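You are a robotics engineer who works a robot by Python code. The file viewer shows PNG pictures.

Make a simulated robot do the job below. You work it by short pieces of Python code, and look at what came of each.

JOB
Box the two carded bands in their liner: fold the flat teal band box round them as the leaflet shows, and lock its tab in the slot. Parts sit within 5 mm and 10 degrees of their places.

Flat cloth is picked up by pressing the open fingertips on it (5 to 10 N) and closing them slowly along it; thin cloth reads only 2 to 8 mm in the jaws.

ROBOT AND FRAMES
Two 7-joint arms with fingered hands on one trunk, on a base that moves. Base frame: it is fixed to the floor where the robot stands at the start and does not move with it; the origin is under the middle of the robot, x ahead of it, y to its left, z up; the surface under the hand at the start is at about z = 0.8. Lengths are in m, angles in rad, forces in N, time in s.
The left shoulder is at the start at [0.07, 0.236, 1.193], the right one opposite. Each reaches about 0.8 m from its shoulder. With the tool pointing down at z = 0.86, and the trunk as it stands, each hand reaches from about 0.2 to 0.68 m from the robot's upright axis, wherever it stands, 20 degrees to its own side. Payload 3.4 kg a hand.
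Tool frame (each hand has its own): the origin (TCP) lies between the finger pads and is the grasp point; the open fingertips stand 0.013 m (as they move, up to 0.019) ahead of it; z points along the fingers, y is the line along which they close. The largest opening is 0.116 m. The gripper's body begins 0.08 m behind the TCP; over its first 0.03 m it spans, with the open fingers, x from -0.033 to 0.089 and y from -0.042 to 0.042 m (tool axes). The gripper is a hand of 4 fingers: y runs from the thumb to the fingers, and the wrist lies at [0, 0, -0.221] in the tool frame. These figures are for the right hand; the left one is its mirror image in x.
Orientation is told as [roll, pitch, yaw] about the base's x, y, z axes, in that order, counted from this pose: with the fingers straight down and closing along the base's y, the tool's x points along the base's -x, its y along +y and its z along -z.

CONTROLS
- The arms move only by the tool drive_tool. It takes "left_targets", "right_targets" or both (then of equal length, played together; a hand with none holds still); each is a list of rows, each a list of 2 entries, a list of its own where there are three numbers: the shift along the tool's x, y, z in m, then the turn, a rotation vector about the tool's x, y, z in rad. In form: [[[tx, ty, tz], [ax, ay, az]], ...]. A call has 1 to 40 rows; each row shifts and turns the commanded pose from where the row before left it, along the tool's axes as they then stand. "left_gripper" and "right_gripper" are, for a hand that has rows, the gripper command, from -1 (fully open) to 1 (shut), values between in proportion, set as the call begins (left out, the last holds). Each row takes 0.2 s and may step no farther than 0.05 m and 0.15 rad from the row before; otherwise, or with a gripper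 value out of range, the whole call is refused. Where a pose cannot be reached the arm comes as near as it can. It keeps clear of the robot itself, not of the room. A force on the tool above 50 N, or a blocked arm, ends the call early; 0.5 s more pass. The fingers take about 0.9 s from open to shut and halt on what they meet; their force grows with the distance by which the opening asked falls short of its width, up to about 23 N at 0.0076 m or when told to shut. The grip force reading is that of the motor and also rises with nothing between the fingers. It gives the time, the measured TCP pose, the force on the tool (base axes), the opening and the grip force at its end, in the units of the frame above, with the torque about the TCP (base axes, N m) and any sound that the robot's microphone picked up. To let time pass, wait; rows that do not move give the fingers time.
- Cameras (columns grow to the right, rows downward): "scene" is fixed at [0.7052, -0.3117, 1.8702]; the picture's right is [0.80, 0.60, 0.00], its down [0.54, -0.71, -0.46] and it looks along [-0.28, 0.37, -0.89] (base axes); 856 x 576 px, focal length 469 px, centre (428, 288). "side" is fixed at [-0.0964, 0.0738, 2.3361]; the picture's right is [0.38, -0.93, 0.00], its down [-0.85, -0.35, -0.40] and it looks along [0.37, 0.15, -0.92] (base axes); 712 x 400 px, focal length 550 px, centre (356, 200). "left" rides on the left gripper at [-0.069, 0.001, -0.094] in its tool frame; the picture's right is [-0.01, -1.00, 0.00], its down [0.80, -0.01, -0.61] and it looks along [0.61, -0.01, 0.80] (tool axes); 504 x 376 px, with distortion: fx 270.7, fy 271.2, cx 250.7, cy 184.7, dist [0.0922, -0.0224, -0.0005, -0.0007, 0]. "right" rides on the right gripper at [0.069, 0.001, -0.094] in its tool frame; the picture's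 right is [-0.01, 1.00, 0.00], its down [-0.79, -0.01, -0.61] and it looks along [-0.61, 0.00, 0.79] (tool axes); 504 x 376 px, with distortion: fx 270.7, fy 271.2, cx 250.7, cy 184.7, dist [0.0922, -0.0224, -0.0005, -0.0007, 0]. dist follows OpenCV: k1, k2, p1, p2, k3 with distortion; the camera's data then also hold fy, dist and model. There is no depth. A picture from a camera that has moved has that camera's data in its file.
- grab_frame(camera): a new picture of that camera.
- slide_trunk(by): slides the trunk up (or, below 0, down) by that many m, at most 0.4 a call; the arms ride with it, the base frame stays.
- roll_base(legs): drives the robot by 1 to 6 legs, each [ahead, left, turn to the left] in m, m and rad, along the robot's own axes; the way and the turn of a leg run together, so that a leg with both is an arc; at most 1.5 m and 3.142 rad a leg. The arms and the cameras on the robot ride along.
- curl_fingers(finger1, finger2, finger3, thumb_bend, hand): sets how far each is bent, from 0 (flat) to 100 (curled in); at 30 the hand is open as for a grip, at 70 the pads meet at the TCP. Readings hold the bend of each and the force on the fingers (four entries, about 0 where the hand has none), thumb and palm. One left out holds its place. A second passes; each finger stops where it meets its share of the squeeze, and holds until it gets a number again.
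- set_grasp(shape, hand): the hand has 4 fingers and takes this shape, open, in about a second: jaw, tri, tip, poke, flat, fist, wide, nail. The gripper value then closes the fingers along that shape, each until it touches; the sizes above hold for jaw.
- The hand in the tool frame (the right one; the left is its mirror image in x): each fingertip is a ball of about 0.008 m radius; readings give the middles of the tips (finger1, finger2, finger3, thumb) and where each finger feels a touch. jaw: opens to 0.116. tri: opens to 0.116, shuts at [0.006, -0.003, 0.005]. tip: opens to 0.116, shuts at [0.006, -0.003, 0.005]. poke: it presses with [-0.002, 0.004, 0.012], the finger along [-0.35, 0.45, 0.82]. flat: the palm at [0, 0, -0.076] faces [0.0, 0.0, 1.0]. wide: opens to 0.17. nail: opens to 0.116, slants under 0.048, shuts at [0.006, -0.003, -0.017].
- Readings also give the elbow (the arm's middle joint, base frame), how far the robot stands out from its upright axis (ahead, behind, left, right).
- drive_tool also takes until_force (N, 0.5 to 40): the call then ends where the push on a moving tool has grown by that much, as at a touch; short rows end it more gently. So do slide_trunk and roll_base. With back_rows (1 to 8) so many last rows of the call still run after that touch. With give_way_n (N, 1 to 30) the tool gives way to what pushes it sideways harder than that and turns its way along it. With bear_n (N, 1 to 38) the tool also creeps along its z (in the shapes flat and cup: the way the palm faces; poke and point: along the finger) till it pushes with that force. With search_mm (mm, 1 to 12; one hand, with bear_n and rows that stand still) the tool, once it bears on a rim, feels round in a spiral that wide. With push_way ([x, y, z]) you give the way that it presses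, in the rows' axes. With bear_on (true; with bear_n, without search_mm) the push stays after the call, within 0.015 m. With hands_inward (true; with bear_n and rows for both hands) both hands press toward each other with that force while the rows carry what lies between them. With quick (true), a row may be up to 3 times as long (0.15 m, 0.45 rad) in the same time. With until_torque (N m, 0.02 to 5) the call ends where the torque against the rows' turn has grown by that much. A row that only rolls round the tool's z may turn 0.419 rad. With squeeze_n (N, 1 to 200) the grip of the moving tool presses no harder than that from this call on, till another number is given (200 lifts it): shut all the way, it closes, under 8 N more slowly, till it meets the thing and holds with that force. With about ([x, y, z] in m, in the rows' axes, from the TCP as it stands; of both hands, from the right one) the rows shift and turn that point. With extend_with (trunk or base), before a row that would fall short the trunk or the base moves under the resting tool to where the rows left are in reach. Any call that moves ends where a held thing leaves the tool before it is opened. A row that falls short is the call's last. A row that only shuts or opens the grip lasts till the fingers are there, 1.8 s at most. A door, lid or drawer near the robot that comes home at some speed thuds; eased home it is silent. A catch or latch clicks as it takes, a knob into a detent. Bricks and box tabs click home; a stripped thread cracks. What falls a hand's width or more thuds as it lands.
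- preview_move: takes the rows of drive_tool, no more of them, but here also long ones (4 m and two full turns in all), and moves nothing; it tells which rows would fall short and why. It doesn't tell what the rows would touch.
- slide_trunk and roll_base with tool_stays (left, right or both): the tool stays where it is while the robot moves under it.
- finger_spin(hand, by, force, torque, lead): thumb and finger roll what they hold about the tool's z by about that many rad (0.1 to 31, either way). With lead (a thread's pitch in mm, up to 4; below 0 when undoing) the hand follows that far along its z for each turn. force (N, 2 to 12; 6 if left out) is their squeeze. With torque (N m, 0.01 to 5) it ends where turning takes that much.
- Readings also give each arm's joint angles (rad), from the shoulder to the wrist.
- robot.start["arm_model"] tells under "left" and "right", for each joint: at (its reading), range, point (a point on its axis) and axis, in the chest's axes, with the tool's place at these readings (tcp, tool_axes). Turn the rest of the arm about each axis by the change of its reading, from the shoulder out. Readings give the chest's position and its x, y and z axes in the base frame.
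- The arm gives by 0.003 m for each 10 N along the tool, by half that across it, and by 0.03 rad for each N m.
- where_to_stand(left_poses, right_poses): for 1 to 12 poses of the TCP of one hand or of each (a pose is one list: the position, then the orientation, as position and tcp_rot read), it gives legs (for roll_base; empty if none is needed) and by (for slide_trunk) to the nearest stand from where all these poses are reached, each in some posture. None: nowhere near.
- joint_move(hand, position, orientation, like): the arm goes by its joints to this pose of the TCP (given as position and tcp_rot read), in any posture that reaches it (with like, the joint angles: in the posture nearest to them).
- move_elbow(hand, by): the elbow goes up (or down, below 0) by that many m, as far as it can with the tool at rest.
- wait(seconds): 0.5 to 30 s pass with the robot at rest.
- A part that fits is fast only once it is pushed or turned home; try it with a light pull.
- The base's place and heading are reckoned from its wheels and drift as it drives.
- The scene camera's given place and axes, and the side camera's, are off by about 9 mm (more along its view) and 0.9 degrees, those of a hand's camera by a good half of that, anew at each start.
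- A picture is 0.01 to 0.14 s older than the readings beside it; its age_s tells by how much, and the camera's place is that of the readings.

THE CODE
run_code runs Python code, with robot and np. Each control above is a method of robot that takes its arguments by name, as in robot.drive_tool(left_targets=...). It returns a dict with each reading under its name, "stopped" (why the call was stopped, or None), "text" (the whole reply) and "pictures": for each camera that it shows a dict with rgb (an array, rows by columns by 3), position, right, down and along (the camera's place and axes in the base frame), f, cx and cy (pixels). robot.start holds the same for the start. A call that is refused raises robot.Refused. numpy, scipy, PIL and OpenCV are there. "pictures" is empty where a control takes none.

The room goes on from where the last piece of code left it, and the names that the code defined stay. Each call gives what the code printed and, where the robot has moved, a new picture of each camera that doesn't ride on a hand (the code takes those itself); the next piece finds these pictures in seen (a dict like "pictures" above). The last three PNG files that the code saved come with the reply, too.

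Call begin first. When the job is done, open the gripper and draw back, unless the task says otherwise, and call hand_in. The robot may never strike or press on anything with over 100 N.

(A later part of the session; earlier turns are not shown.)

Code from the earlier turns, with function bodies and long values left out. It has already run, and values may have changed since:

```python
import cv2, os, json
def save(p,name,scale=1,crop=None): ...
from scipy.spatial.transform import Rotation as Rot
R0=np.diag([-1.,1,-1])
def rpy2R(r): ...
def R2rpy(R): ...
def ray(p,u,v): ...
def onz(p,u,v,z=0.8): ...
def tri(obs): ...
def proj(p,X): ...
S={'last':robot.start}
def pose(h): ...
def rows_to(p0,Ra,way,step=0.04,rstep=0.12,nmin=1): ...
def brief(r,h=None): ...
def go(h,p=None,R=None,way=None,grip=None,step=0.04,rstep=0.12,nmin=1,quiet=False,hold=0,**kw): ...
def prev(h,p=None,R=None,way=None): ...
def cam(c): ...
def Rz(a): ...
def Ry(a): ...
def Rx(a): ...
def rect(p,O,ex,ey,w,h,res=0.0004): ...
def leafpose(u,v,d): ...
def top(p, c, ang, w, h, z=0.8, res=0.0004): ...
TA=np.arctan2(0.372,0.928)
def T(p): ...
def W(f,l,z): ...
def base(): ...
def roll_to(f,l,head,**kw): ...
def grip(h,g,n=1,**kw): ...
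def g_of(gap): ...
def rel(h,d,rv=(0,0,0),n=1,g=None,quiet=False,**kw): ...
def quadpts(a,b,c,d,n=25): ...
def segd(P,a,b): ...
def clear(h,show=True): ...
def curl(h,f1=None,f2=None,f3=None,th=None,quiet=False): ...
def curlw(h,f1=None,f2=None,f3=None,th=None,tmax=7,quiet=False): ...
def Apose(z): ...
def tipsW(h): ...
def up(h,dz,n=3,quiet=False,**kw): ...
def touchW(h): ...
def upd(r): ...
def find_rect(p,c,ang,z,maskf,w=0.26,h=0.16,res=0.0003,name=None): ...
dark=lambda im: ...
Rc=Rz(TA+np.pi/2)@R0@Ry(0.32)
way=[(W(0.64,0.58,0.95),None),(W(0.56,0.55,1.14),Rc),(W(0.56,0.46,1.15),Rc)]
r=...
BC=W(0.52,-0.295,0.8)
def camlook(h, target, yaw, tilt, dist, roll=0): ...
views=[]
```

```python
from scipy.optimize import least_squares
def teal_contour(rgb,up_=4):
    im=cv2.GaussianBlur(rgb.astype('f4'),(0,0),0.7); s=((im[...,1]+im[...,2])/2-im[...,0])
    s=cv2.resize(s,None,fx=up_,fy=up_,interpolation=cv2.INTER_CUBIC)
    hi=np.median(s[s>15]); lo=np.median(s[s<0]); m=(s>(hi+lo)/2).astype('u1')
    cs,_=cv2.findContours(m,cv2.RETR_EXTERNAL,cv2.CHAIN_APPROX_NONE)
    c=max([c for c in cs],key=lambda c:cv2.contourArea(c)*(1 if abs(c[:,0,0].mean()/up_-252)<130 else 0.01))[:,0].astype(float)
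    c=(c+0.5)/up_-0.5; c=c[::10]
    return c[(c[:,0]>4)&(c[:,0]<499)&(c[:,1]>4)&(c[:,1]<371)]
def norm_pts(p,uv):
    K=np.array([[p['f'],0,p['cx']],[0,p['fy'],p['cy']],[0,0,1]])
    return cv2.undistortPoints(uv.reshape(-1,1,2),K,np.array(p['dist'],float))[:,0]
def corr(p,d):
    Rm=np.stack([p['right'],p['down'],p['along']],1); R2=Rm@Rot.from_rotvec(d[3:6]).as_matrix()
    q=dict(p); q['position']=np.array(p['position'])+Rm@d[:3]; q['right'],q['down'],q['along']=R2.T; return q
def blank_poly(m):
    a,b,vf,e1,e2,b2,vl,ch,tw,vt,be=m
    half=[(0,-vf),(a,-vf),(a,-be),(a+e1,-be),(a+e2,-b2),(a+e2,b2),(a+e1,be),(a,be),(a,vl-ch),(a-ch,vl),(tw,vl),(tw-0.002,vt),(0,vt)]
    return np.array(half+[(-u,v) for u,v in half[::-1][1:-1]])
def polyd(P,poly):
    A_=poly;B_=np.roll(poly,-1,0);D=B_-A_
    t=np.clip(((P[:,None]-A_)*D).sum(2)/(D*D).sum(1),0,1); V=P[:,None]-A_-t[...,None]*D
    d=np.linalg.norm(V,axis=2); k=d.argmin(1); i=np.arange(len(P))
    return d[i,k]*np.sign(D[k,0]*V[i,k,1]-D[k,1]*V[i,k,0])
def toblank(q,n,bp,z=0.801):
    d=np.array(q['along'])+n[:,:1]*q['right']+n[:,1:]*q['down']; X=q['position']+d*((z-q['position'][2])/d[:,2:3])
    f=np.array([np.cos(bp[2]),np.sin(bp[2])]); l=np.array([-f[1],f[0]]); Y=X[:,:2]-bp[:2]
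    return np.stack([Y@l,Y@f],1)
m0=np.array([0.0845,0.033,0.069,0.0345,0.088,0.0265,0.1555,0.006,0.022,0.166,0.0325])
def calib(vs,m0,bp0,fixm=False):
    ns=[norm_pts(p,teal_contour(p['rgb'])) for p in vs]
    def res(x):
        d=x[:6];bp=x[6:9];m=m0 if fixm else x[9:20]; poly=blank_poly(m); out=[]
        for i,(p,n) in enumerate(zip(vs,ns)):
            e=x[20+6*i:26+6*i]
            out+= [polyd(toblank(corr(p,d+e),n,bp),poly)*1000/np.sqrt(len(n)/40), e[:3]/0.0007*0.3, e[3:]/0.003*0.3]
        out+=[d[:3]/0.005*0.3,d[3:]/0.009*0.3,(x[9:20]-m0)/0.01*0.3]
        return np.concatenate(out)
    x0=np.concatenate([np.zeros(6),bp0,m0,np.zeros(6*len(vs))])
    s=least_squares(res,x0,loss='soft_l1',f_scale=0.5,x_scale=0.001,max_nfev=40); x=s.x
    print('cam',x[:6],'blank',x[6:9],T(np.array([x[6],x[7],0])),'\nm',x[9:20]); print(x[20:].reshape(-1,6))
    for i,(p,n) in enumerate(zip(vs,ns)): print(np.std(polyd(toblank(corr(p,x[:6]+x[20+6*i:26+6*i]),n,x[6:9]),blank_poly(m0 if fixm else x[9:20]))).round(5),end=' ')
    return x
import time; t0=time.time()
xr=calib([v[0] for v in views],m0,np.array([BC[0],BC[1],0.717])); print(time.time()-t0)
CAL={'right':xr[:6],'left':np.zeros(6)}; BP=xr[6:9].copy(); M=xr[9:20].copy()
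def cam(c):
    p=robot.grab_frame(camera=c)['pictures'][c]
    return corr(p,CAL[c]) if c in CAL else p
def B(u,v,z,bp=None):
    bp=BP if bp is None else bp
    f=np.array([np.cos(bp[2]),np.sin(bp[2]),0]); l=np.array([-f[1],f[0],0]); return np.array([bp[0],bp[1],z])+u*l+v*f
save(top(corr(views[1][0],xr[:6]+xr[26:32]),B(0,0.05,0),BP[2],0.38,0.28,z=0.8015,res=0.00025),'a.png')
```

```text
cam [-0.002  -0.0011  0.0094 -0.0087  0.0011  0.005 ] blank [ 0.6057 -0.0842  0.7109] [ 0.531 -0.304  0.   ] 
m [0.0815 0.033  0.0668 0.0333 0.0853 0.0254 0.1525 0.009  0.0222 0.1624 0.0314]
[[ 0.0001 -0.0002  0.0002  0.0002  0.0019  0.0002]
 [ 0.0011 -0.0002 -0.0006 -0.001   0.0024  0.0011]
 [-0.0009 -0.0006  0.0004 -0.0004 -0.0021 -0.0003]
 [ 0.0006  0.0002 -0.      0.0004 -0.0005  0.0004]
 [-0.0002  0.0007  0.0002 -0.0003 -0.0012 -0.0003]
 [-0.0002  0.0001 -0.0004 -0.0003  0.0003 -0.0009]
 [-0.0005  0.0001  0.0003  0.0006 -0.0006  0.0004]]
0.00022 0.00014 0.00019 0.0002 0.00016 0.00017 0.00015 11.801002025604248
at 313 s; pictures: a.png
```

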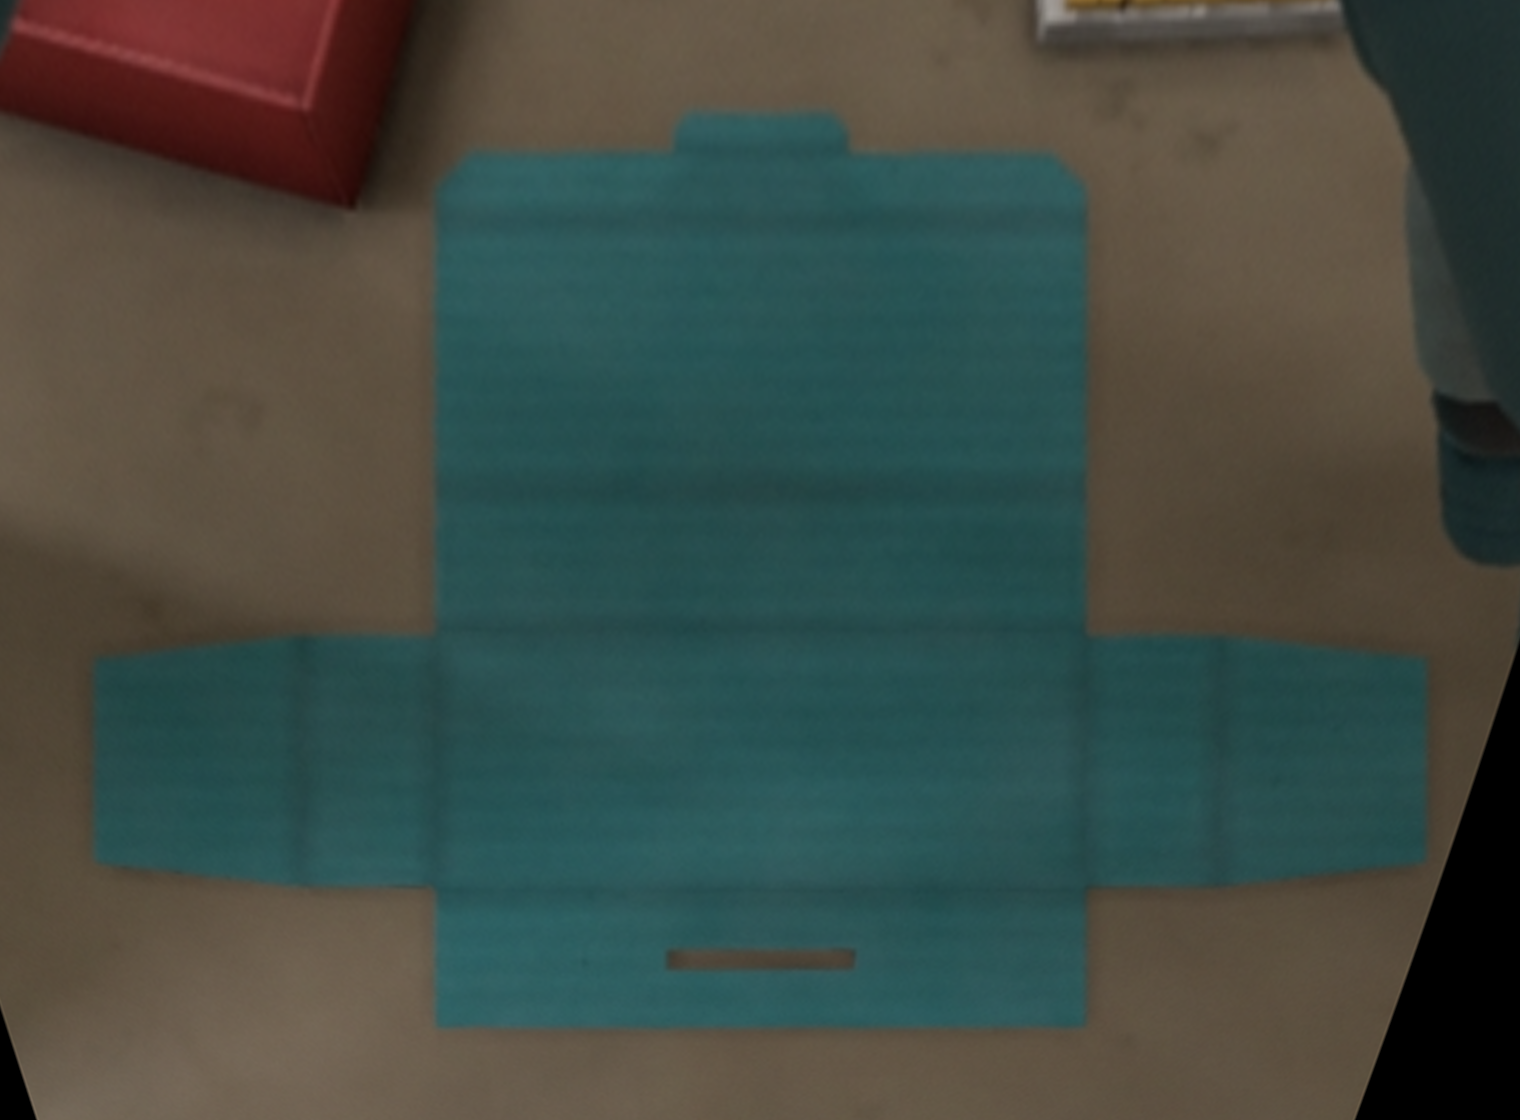

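```python
def reach(h,way):
    p0,Ra=pose(h); t=robot.preview_move(**{h+'_targets':rows_to(p0,Ra,way,0.1,0.3)})['text']
    if 'every row' not in t: print(t[:400]); return False
    return True
Rr=Rz(BP[2]+np.pi/2)@R0@Ry(-0.25)
way=[(B(-0.1,0,0.93),Rz(BP[2]+0.8)@R0),(B(-0.19,0,0.90),Rr)]
if reach('right',way):
    go('right',way=way[:1],quiet=True); clear('right')
    go('right',way=way[1:]); clear('right')
Rc=Rz(BP[2]+np.pi/2)@R0@Ry(0.32)
way=[(B(0.0,0,1.13),Rc),(B(-0.02,0,1.0),Rc),(B(-0.02,0,0.92),Rc),(B(-0.02,0,0.85),Rc)]
if reach('left',way):
    for w in way:
        go('left',way=[w],step=0.02,quiet=True); c=clear('left')
        if c<0.04: break
print(S['last'].get('left_touch'))
p=cam('right'); save(p,'a.png',2)
```

```text
right clear {'jig': (0.278, 'wrist'), 'bb': (0.374, 'wrist'), 'wallR': (0.088, 'elbow'), 'wallB': (0.25, 'wrist')} elbow [ 0.345 -0.584  1.264] tcp [ 0.562 -0.396  0.93 ]
R t 317.2 p [0.731, -0.23, 0.9012] rpy [-0.008, -0.254, 2.286] F [0.0, -0.4, -0.2] gap 0.1686 gf 0.1 ff [0.0, 0.0, 0.0, 0.0, 0.0, 0.1]
right clear {'jig': (0.407, 'hand'), 'bb': (0.477, 'hand'), 'wallR': (0.075, 'elbow'), 'wallB': (0.204, 'wrist')} elbow [ 0.329 -0.597  1.226] tcp [ 0.593 -0.485  0.901]
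left clear {'jig': (0.158, 'cam'), 'bb': (0.302, 'cam'), 'wallR': (0.411, 'hand'), 'wallB': (0.303, 'hand')} elbow [0.403 0.052 1.317] tcp [ 0.53  -0.303  1.13 ]
left clear {'jig': (0.115, 'fore'), 'bb': (0.27, 'fore'), 'wallR': (0.391, 'hand'), 'wallB': (0.295, 'hand')} elbow [0.404 0.03  1.259] tcp [ 0.538 -0.322  1.   ]
left clear {'jig': (0.061, 'fore'), 'bb': (0.25, 'fore'), 'wallR': (0.392, 'hand'), 'wallB': (0.295, 'hand')} elbow [0.4   0.012 1.219] tcp [ 0.538 -0.322  0.921]
left clear {'jig': (0.019, 'fore'), 'bb': (0.239, 'fore'), 'wallR': (0.391, 'hand'), 'wallB': (0.295, 'hand')} elbow [ 0.382 -0.003  1.176] tcp [ 0.538 -0.323  0.849]
[[-0.0193, 0.0321, 0.0079], [0.0142, 0.0317, 0.0146], [0.0166, -0.0287, 0.0153], [-0.0184, -0.0274, 0.0051]]
at 326 s; pictures: scene, side, a.png
```

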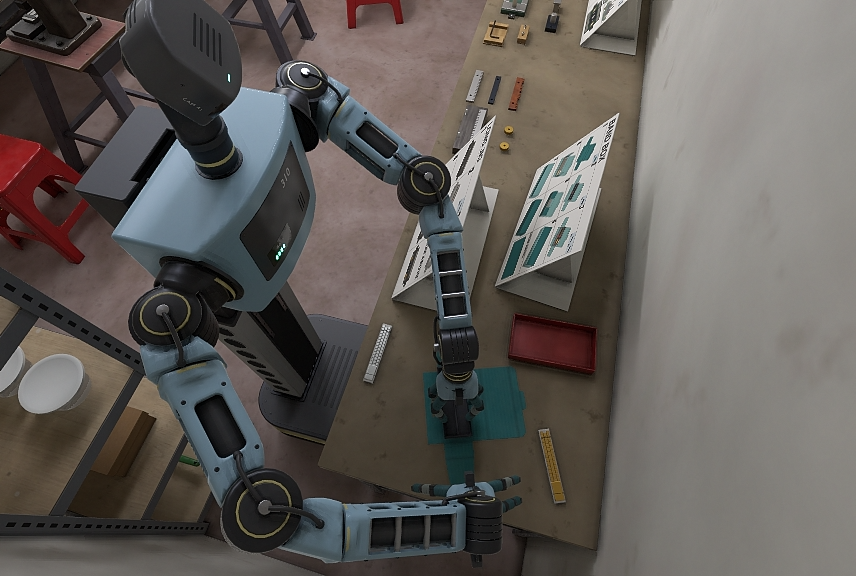

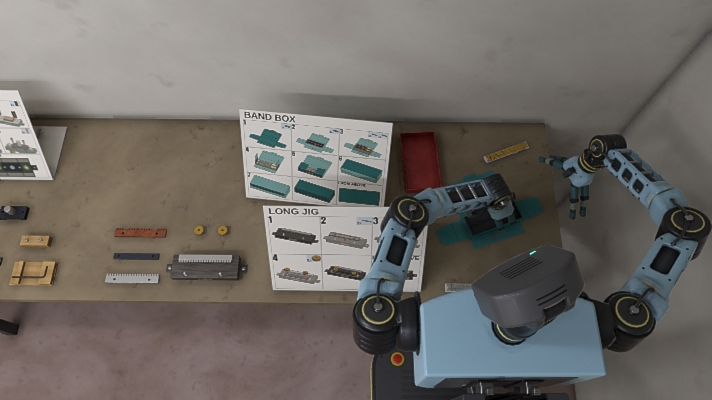

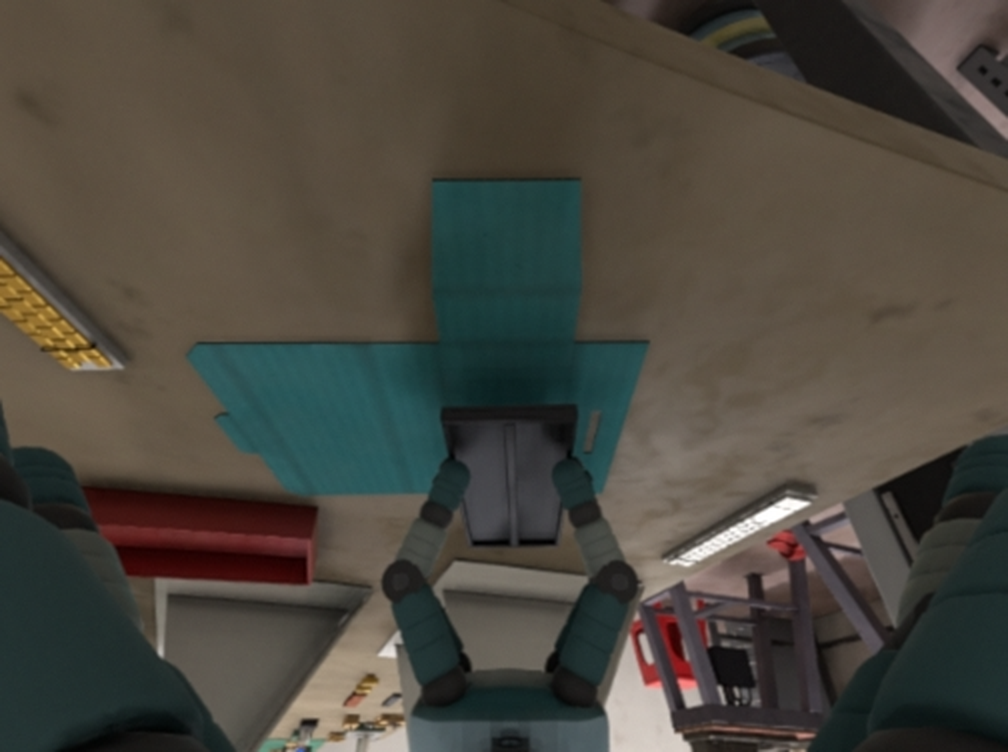

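```python
r=upd(robot.move_elbow(hand='left',by=0.06)); brief(r,'left'); clear('left'); print(r['left_joint angles'])
go('left',B(-0.02,0,0.822),Rc,step=0.01); clear('left')
pr=cam('right'); save(pr,'a.png',5,(190,140,320,290))
pl=cam('left'); save(pl,'b.png',2)
```

```text
L t 327.6 p [0.6212, -0.0989, 0.8488] rpy [-0.004, 0.319, 2.274] F [0.4, -0.6, -0.4] gap 0.0564 gf 8.0 ff [4.6, 2.9, 1.4, 0.0, 6.1, 0.0]
left clear {'jig': (0.053, 'fore'), 'bb': (0.25, 'cam'), 'wallR': (0.391, 'hand'), 'wallB': (0.293, 'hand')} elbow [ 0.382 -0.038  1.236] tcp [ 0.54  -0.323  0.849]
[1.513, -0.316, -2.367, 0.965, -1.063, 0.597, 1.431]
L t 328.8 p [0.6165, -0.1007, 0.8237] rpy [0.002, 0.324, 2.283] F [0.3, -0.1, 1.5] gap 0.0564 gf 8.4 ff [5.6, 2.9, 1.4, 0.0, 6.2, 0.0]
left clear {'jig': (0.037, 'fore'), 'bb': (0.249, 'cam'), 'wallR': (0.391, 'hand'), 'wallB': (0.298, 'hand')} elbow [ 0.376 -0.041  1.207] tcp [ 0.535 -0.323  0.824]
at 329 s; pictures: scene, side, a.png, b.png
```

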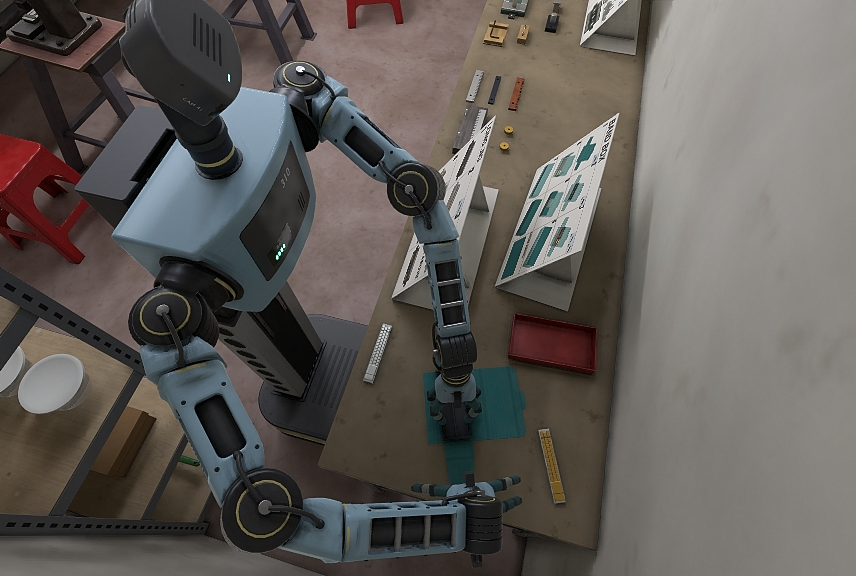

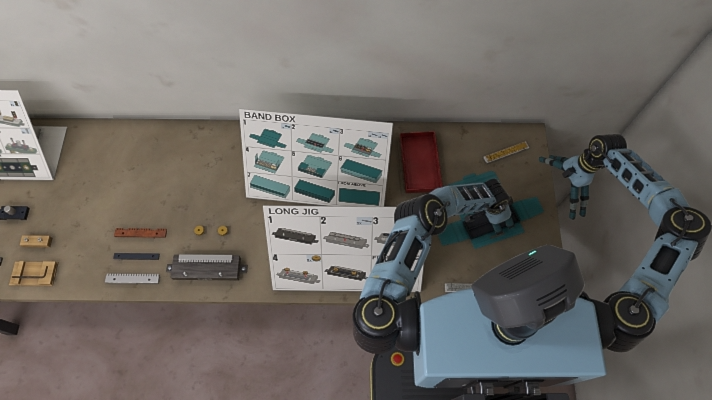

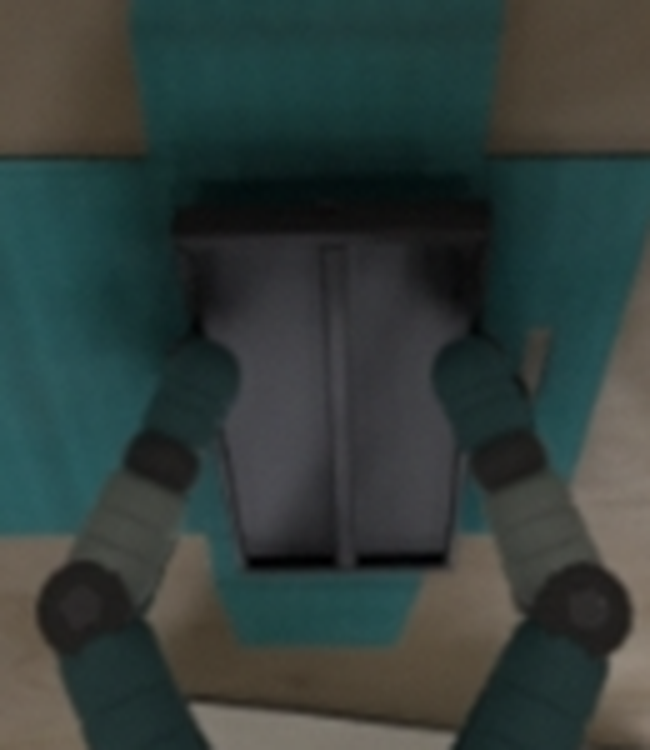

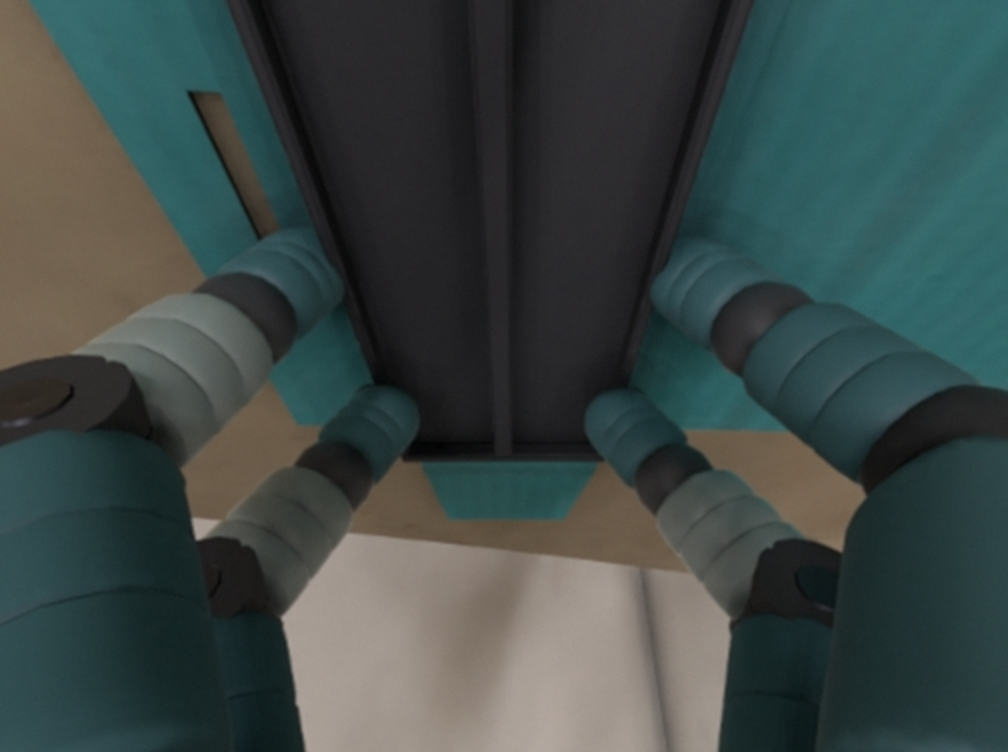

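```python
def Bc(X,bp=None):
    bp=BP if bp is None else bp
    f=np.array([np.cos(bp[2]),np.sin(bp[2])]); l=np.array([-f[1],f[0]]); Y=np.array(X)[...,:2]-bp[:2]
    return np.stack([Y@l,Y@f,np.array(X)[...,2]],-1)
def px(p,x,y,z,s=1,o=(0,0)): return Bc(onz(p,(x+0.5)/s-0.5+o[0],(y+0.5)/s-0.5+o[1],z))
for n,(x,y,z) in dict(nearL=(175,243,0.8155),nearR=(491,233,0.8155),farL=(243,572,0.8155),farR=(455,572,0.8155),botL=(177,207,0.808),botR=(489,202,0.808),bL=(146,158,0.8015),bR=(488,158,0.8015),bfarL=(208,535,0.8015),tipL=(238,647,0.8015),tipR=(397,648,0.8015)).items():
    print(n,px(pr,x,y,z,5,(190,140)))
```

```text
nearL [-0.0739  0.0254  0.8155]
nearR [-0.0765 -0.0332  0.8155]
farL [0.0749 0.0193 0.8155]
farR [ 0.075  -0.0383  0.8155]
botL [-0.0752  0.0254  0.808 ]
botR [-0.0763 -0.0335  0.808 ]
bL [-0.0818  0.0311  0.8015]
bR [-0.0814 -0.0333  0.8015]
bfarL [0.0818 0.0299 0.8015]
tipL [0.1668 0.0254 0.8015]
tipR [ 0.1679 -0.0273  0.8015]
at 329 s; pictures: none, as the robot has not moved
```

```python
up('left',0.002,n=1,quiet=True)
p0,Ra=pose('left'); piv=B(0.005,-0.0055,0.82)
Rn=Rz(-0.035)@Ra; pn=piv+Rz(-0.035)@(p0-piv)+(B(-0.005,0.0055,0)-B(0,0,0))
go('left',pn,Rn,step=0.003)
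up('left',-0.0012,n=1)
pr=cam('right'); 
r=grip('left',g_of(0.085)); brief(r,'left')
up('left',0.06,n=4)
pr2=cam('right'); save(np.hstack([pr['rgb'][140:290,190:320],pr2['rgb'][140:290,190:320]]),'a.png',5)
go('left',B(0.045,0,0.90),Rz(BP[2]+np.pi/2)@R0); clear('left')
upd(robot.set_grasp(shape='wide',hand='left'))
pl=cam('left'); save(top(pl,B(0,0,0),BP[2],0.26,0.16,z=0.812,res=0.0002),'b.png')
```

```text
L t 330.8 p [0.6243, -0.1016, 0.8258] rpy [0.005, 0.326, 2.249] F [-1.1, -0.2, -0.9] gap 0.0564 gf 7.7 ff [4.5, 2.8, 1.5, 0.0, 6.0, 0.1]
L t 331.3 p [0.6243, -0.1027, 0.8237] rpy [0.005, 0.325, 2.249] F [-1.0, 0.7, -0.3] gap 0.0564 gf 7.4 ff [4.6, 2.8, 1.4, 0.1, 6.2, 0.0]
L t 332.7 p [0.6245, -0.103, 0.8239] rpy [0.003, 0.326, 2.249] F [-0.1, -0.1, 0.2] gap 0.085 gf 0.0 ff [0.0, 0.1, 0.0, 0.0, 0.0, 0.0]
L t 334.1 p [0.6248, -0.1021, 0.8842] rpy [0.003, 0.326, 2.249] F [0.3, -0.7, 1.0] gap 0.085 gf 0.1 ff [0.1, 0.0, 0.0, 0.0, 0.0, 0.0]
L t 335.3 p [0.5758, -0.0496, 0.9002] rpy [0.0, -0.003, 2.286] F [0.4, 0.9, -0.7] gap 0.085 gf 0.0 ff [0.0, 0.0, 0.0, 0.0, 0.0, 0.0]
left clear {'jig': (0.079, 'fore'), 'bb': (0.239, 'cam'), 'wallR': (0.417, 'wrist'), 'wallB': (0.297, 'wrist')} elbow [ 0.398 -0.009  1.256] tcp [ 0.516 -0.26   0.9  ]
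at 336 s; pictures: scene, side, a.png, b.png
```

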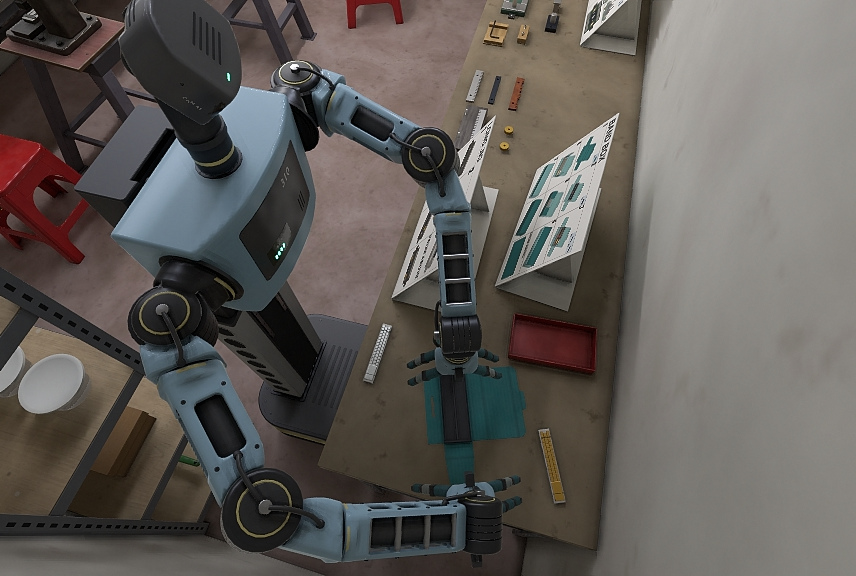

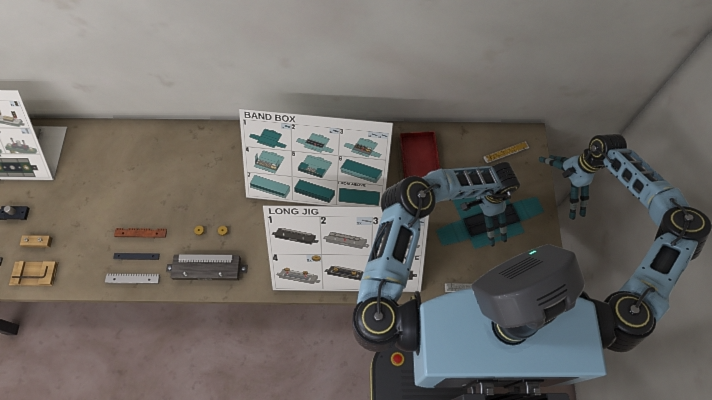

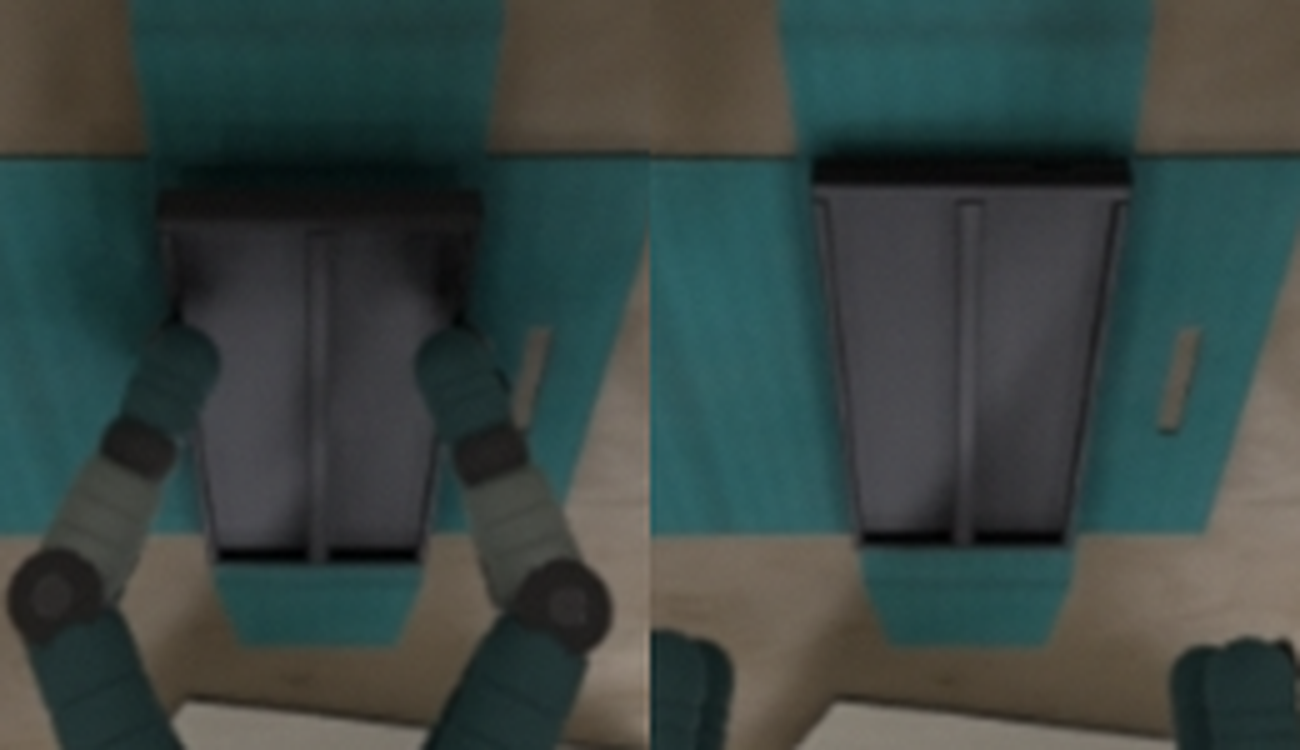

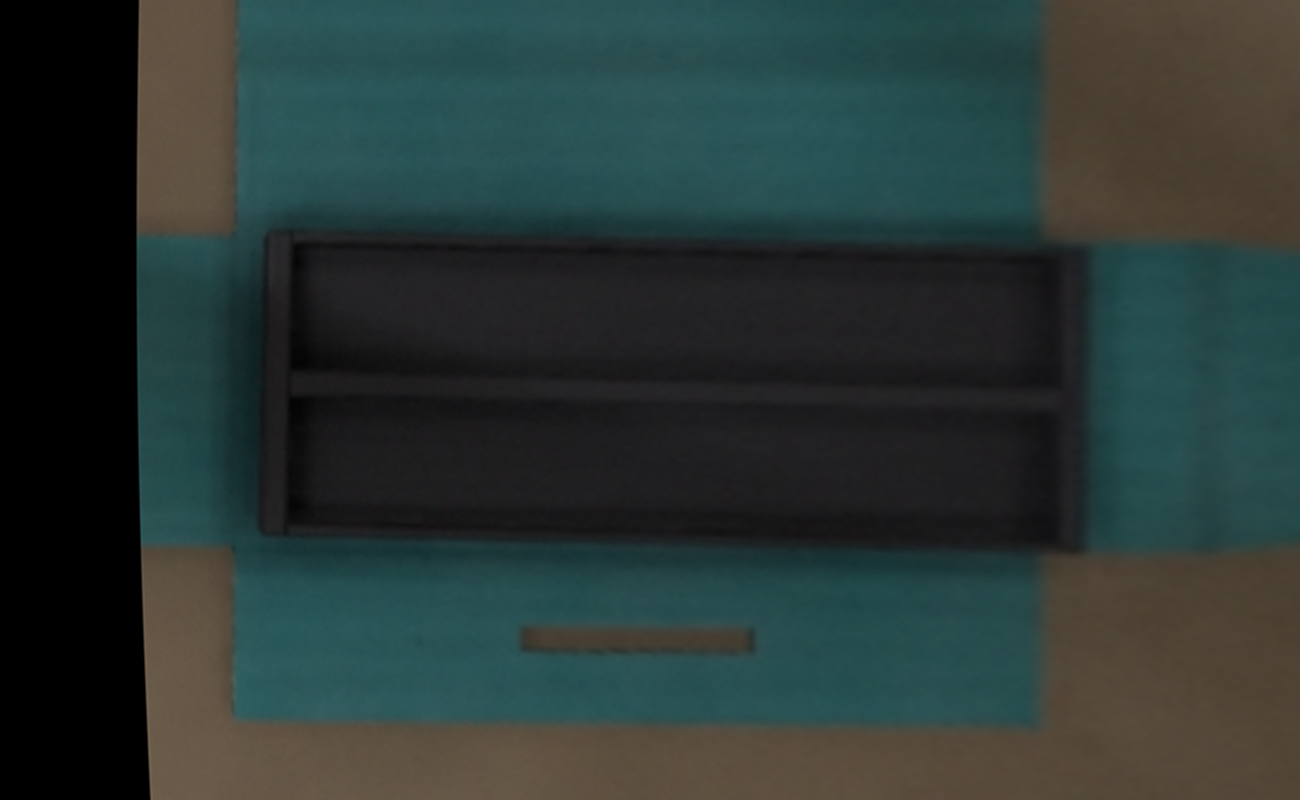

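```python
go('right',W(0.48,-0.54,1.02),Rz(TA+0.6)@R0); clear('right')
viewsL=[]
for yaw,tilt,dist,roll in [(2.28,0,0.30,0),(2.28,-0.25,0.26,0),(3.1,0,0.29,0),(3.8,0,0.29,0),(3.8,-0.25,0.25,0),(1.5,-0.1,0.29,0)]:
    P,R=camlook('left',B(0,0.02,0.8),yaw,tilt,dist,roll)
    p0,Ra=pose('left'); way=[(P,R)]
    if yaw==1.5: way=[(B(0,0,0.95),Rz(2.6)@R0),(P,R)]
    if not reach('left',way): continue
    go('left',way=way,quiet=True,hold=1); c=clear('left')
    viewsL.append(robot.grab_frame(camera='left')['pictures']['left'])
    if c<0.03: break
save(np.vstack([np.hstack([v['rgb'] for v in (viewsL*3)[i:i+3]]) for i in (0,3)]),'a.png',1)
```

```text
R t 339.6 p [0.6445, -0.3221, 1.0195] rpy [-0.002, 0.004, 0.981] F [0.4, -0.7, -0.5] gap 0.1686 gf 0.1 ff [0.0, 0.0, 0.1, 0.0, 0.1, 0.0]
right clear {'jig': (0.411, 'hand'), 'bb': (0.543, 'hand'), 'wallR': (-0.002, 'elbow'), 'wallB': (0.334, 'wrist')} elbow [ 0.205 -0.674  1.282] tcp [ 0.478 -0.539  1.02 ]
left clear {'jig': (0.03, 'cam'), 'bb': (0.201, 'cam'), 'wallR': (0.488, 'wrist'), 'wallB': (0.3, 'wrist')} elbow [0.406 0.065 1.299] tcp [ 0.513 -0.19   0.944]
left clear {'jig': (0.101, 'fore'), 'bb': (0.237, 'cam'), 'wallR': (0.388, 'wrist'), 'wallB': (0.264, 'wrist')} elbow [ 0.379 -0.055  1.245] tcp [ 0.532 -0.239  0.929]
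left clear {'jig': (0.101, 'fore'), 'bb': (0.288, 'fore'), 'wallR': (0.424, 'wrist'), 'wallB': (0.362, 'wrist')} elbow [0.405 0.026 1.28 ] tcp [ 0.45  -0.254  0.935]
left hand would fall short: row 3 (row 3: the arm would meet the robot's body; short by 0.008 m and 0.07 rad; another posture of the arm reaches the last pose; with extend_with the robot looks for a place from which the rows are in reach)
left fingertips at the last pose, as now bent (base frame): [[0.579, -0.224, 0.949], [0.608, -0.2, 0.948], [0.493, -0.05, 0.949], [0.463, -0.074, 0.949]]
left clear {'jig': (0.092, 'fore'), 'bb': (0.279, 'fore'), 'wallR': (0.38, 'wrist'), 'wallB': (0.264, 'wrist')} elbow [ 0.37  -0.063  1.225] tcp [ 0.497 -0.312  0.921]
left clear {'jig': (0.095, 'fore'), 'bb': (0.157, 'cam'), 'wallR': (0.446, 'wrist'), 'wallB': (0.23, 'cam')} elbow [0.401 0.    1.255] tcp [ 0.591 -0.213  0.945]
at 351 s; pictures: scene, side, a.png
```

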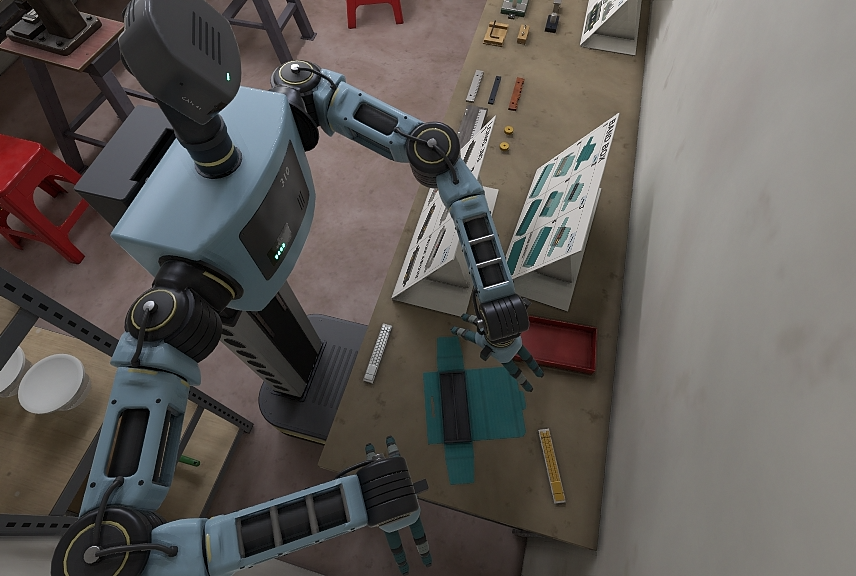

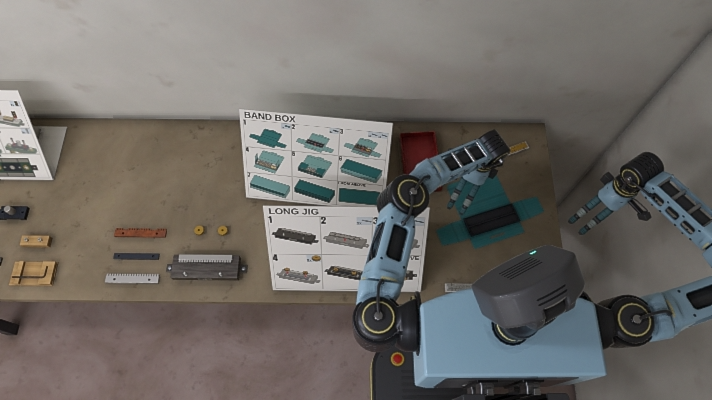

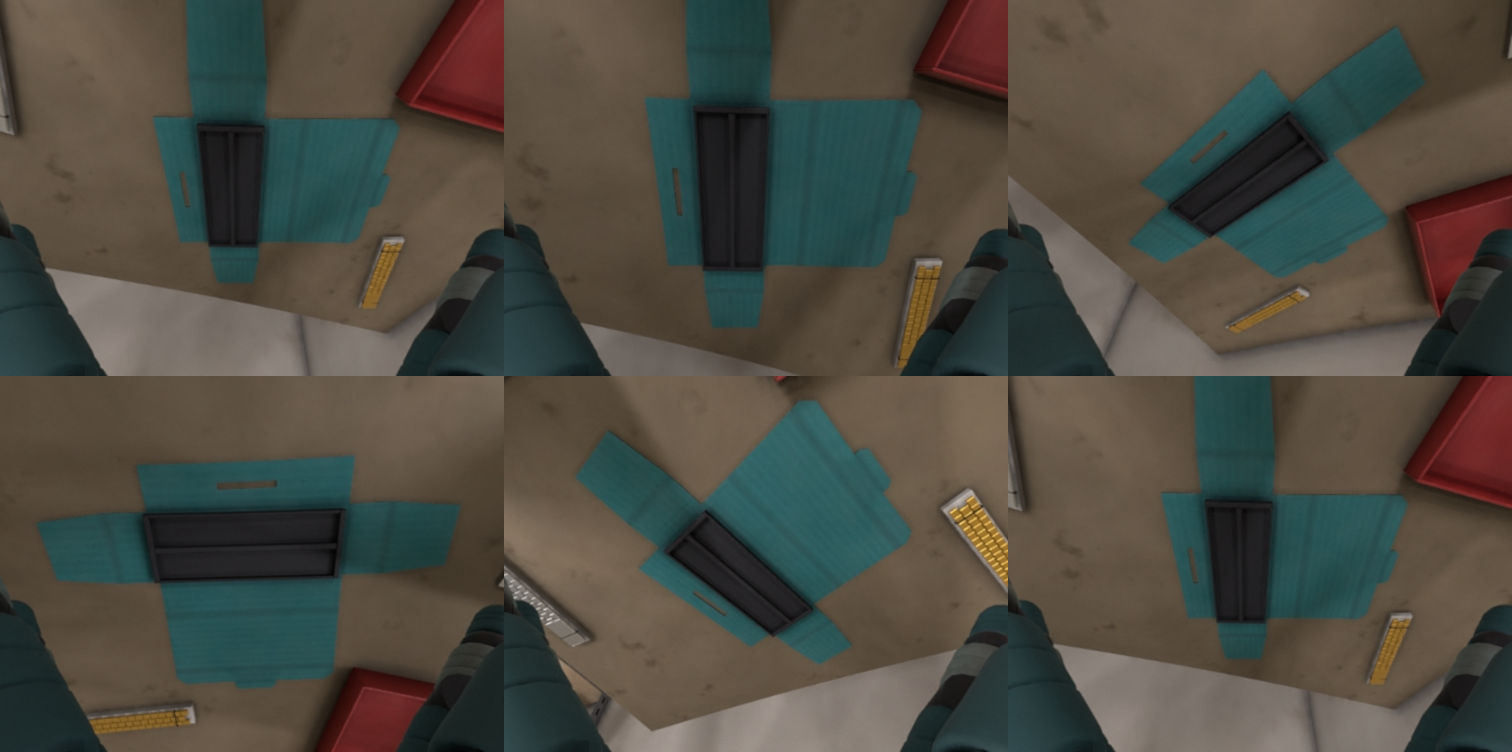

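```python
r=upd(robot.move_elbow(hand='right',by=-0.12)); clear('right')
def teal_pts(p,excl=True,up_=4):
    im=cv2.GaussianBlur(p['rgb'].astype('f4'),(0,0),0.7); s=((im[...,1]+im[...,2])/2-im[...,0])
    s=cv2.resize(s,None,fx=up_,fy=up_,interpolation=cv2.INTER_CUBIC)
    hi=np.median(s[s>15]); lo=np.median(s[s<-4]); m=(s>(hi+lo)/2).astype('u1')
    cs,_=cv2.findContours(m,cv2.RETR_LIST,cv2.CHAIN_APPROX_NONE)
    c=np.vstack([c[::10,0] for c in cs if len(c)>200]).astype(float); c=(c+0.5)/up_-0.5
    return c[(c[:,0]>4)&(c[:,0]<499)&(c[:,1]>4)&(c[:,1]<371)]
def calib2(vs,d0,bp0):
    poly=blank_poly(M); ns=[]
    for p in vs:
        n=norm_pts(p,teal_pts(p)); Y=toblank(corr(p,d0),n,bp0); k=(np.abs(polyd(Y,poly))<0.009)&~((np.abs(Y[:,0])<0.098)&(np.abs(Y[:,1])<0.047)); ns.append(n[k])
    def res(x):
        out=[]
        for i,(p,n) in enumerate(zip(vs,ns)):
            e=x[9+6*i:15+6*i]
            out+= [polyd(toblank(corr(p,x[:6]+e),n,x[6:9]),poly)*1000/np.sqrt(len(n)/40), e[:3]/0.0007*0.3, e[3:]/0.003*0.3]
        return np.concatenate(out+[x[:3]/0.005*0.3,x[3:6]/0.009*0.3])
    x=least_squares(res,np.concatenate([d0,bp0,np.zeros(6*len(vs))]),loss='soft_l1',f_scale=0.3,x_scale=0.001,max_nfev=30).x
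    print('cam',x[:6],'blank',x[6:9],'vs',bp0); print(x[9:].reshape(-1,6)); return x
xl=calib2(viewsL,np.array([0,0,0.005,0,0,0]),BP)
CAL['left']=xl[:6]
ims=[]
for i in (1,3):
    q=corr(viewsL[i],xl[:6]+xl[9+6*i:15+6*i])
    im=top(q,B(0,0,0,xl[6:9]),xl[8],0.22,0.10,z=0.809,res=0.00016).copy()
    for u in (-0.0815,0.0815): cv2.line(im,(int((0.11+u)/0.00016),0),(int((0.11+u)/0.00016),700),(255,255,0),1)
    for v in (-0.0323,0.0323): cv2.line(im,(0,int((0.05+v)/0.00016)),(2000,int((0.05+v)/0.00016)),(255,255,0),1)
    ims.append(im)
save(np.vstack(ims),'a.png')
```

```text
right clear {'jig': (0.411, 'hand'), 'bb': (0.543, 'hand'), 'wallR': (-0.001, 'elbow'), 'wallB': (0.334, 'wrist')} elbow [ 0.206 -0.673  1.253] tcp [ 0.478 -0.539  1.02 ]
cam [-0.0022 -0.0024  0.0092  0.0032  0.0052 -0.0006] blank [ 0.6069 -0.0842  0.708 ] vs [ 0.6057 -0.0842  0.7109]
[[ 0.0004 -0.0001 -0.0003 -0.0002  0.0014 -0.0005]
 [-0.     -0.0005 -0.0003  0.0011  0.0002 -0.0003]
 [ 0.0004  0.0008  0.0004  0.0003  0.0008  0.0011]
 [-0.0005 -0.0004 -0.0003 -0.0016 -0.0012  0.0003]
 [-0.0003  0.0003  0.0008  0.0007 -0.0006 -0.0006]]
at 353 s; pictures: scene, side, a.png
```

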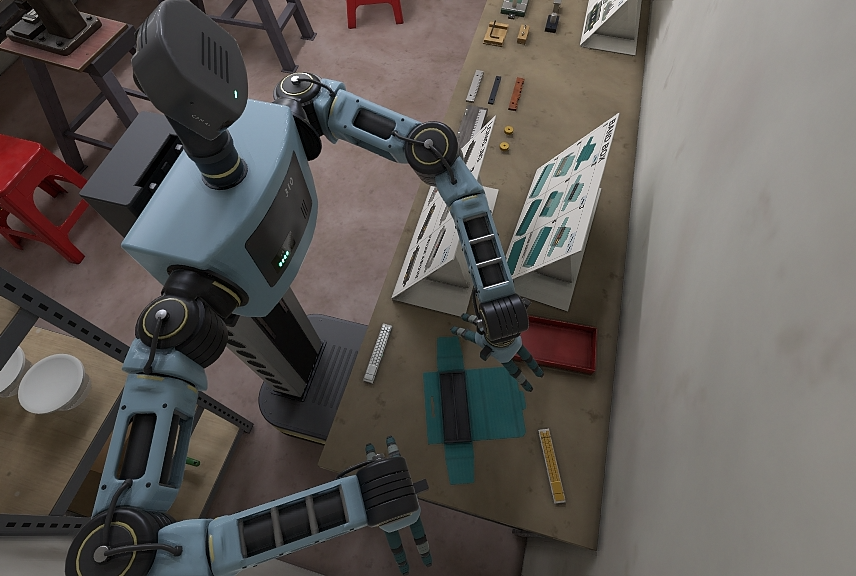

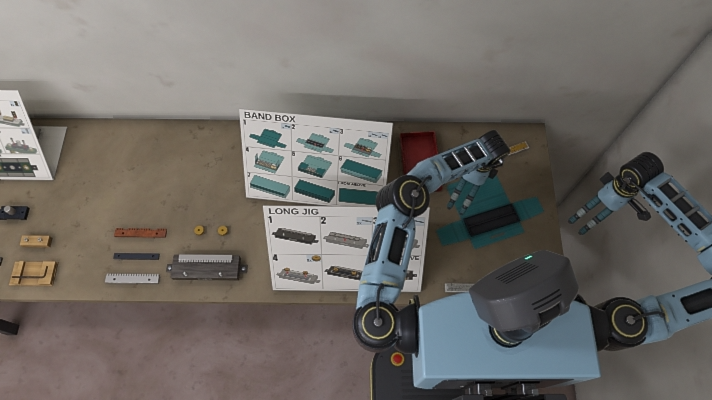

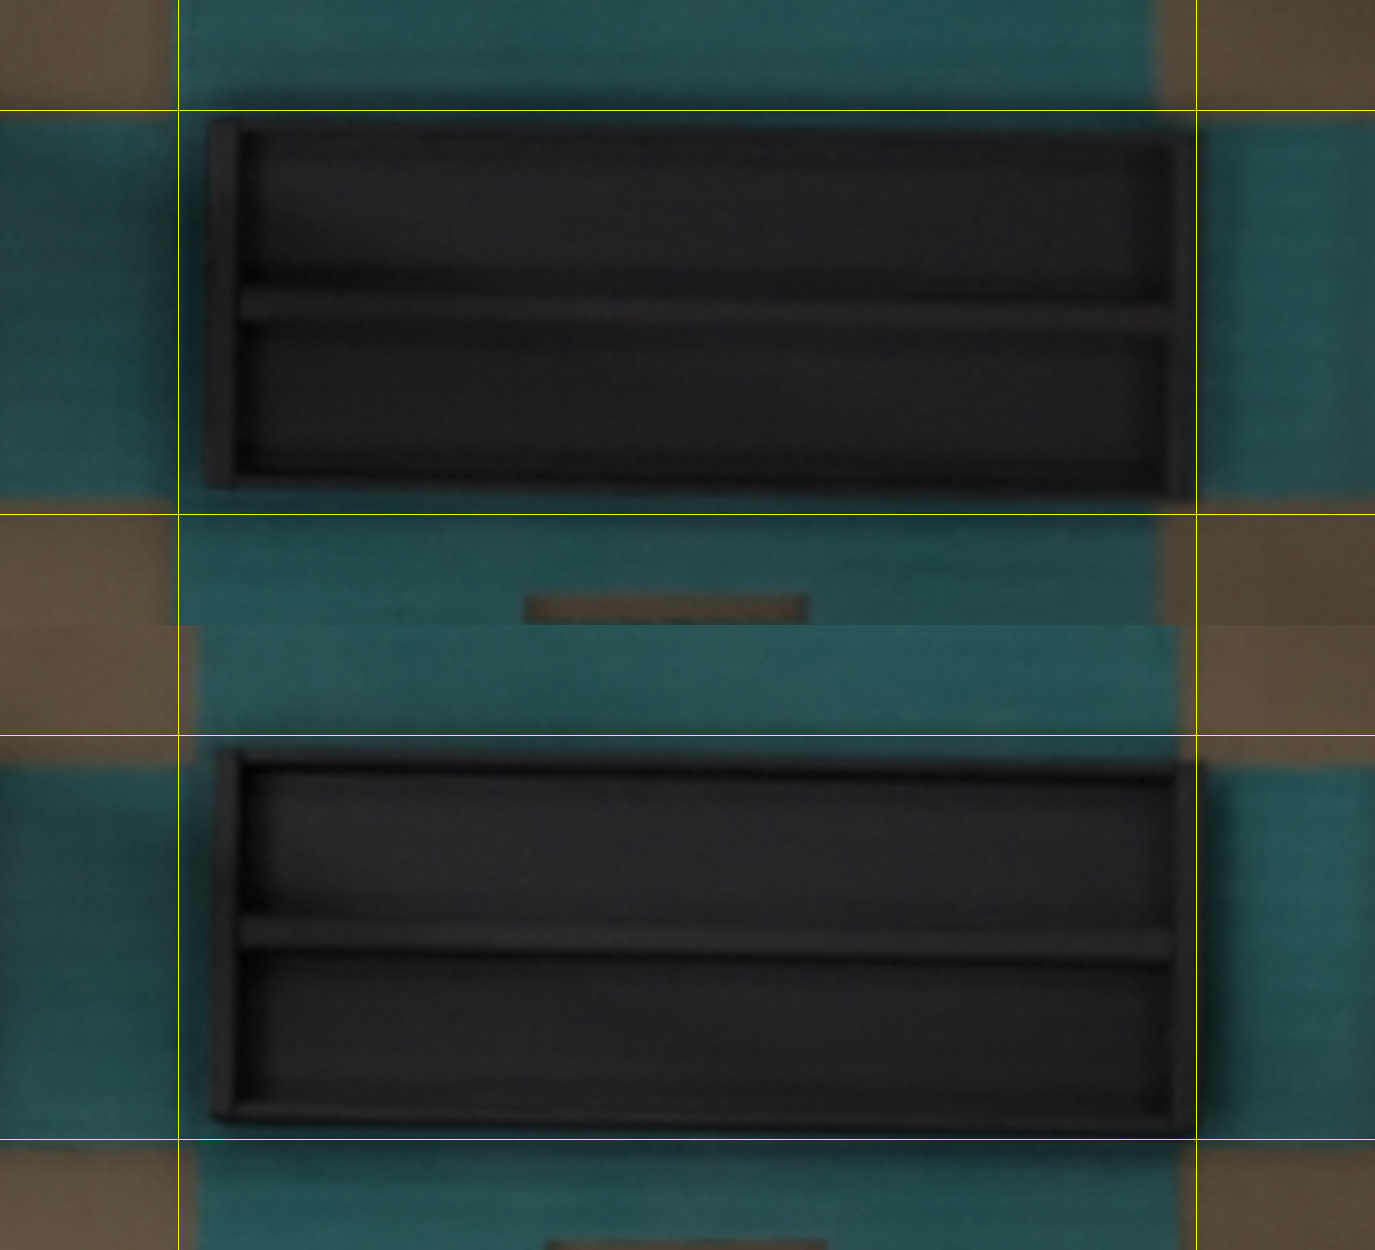

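```python
BP=(BP+xl[6:9])/2
go('left',way=[(W(0.56,-0.2,1.13),Rz(TA+1.0)@R0),(W(0.42,0.12,1.16),Rz(TA+0.8)@R0)]); clear('left')
upd(robot.set_grasp(shape='jaw',hand='right'))
Rr=Rz(BP[2])@R0
go('right',B(-0.108,0,0.87),Rr,grip=g_of(0.004)); clear('right'); print(S['last']['right_fingertips'])
go('right',B(-0.108,0,0.8185),Rr,step=0.015); print(Bc(tipsW('right')))
p=cam('right'); save(p,'a.png',2)
```

```text
L t 356.8 p [0.3437, 0.2685, 1.159] rpy [-0.004, 0.005, 1.183] F [-0.3, -0.6, 0.5] gap 0.1697 gf 0.0 ff [0.0, 0.0, 0.0, 0.1, 0.1, 0.0]
left clear {'jig': (0.12, 'hand'), 'bb': (0.285, 'cam'), 'wallR': (0.752, 'upper'), 'wallB': (0.379, 'cam')} elbow [0.204 0.325 1.3  ] tcp [0.419 0.121 1.159]
R t 359.6 p [0.6757, -0.1648, 0.8718] rpy [-0.001, 0.002, 0.708] F [-0.3, 0.2, 0.0] gap 0.0648 gf 0.1 ff [0.0, 0.1, 0.0, 0.0, 0.0, 0.1]
right clear {'jig': (0.28, 'wrist'), 'bb': (0.375, 'wrist'), 'wallR': (0.093, 'elbow'), 'wallB': (0.247, 'wrist')} elbow [ 0.342 -0.579  1.207] tcp [ 0.566 -0.404  0.872]
[[0.0195, 0.0407, 0.0052], [-0.0183, 0.0404, 0.0046], [-0.0183, -0.041, 0.0053], [0.0191, -0.0392, 0.0054]]
R t 361.1 p [0.6762, -0.1626, 0.8231] rpy [0.006, -0.006, 0.707] F [-4.1, 1.6, 12.0] gap 0.02 gf 0.2 ff [6.4, 5.2, 0.0, 0.0, 0.0, 0.1]
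[[-0.0829 -0.0164  0.8186]
 [-0.0845  0.0216  0.8181]
 [-0.1245  0.0202  0.8182]
 [-0.1208 -0.017   0.8177]]
at 361 s; pictures: scene, side, a.png
```

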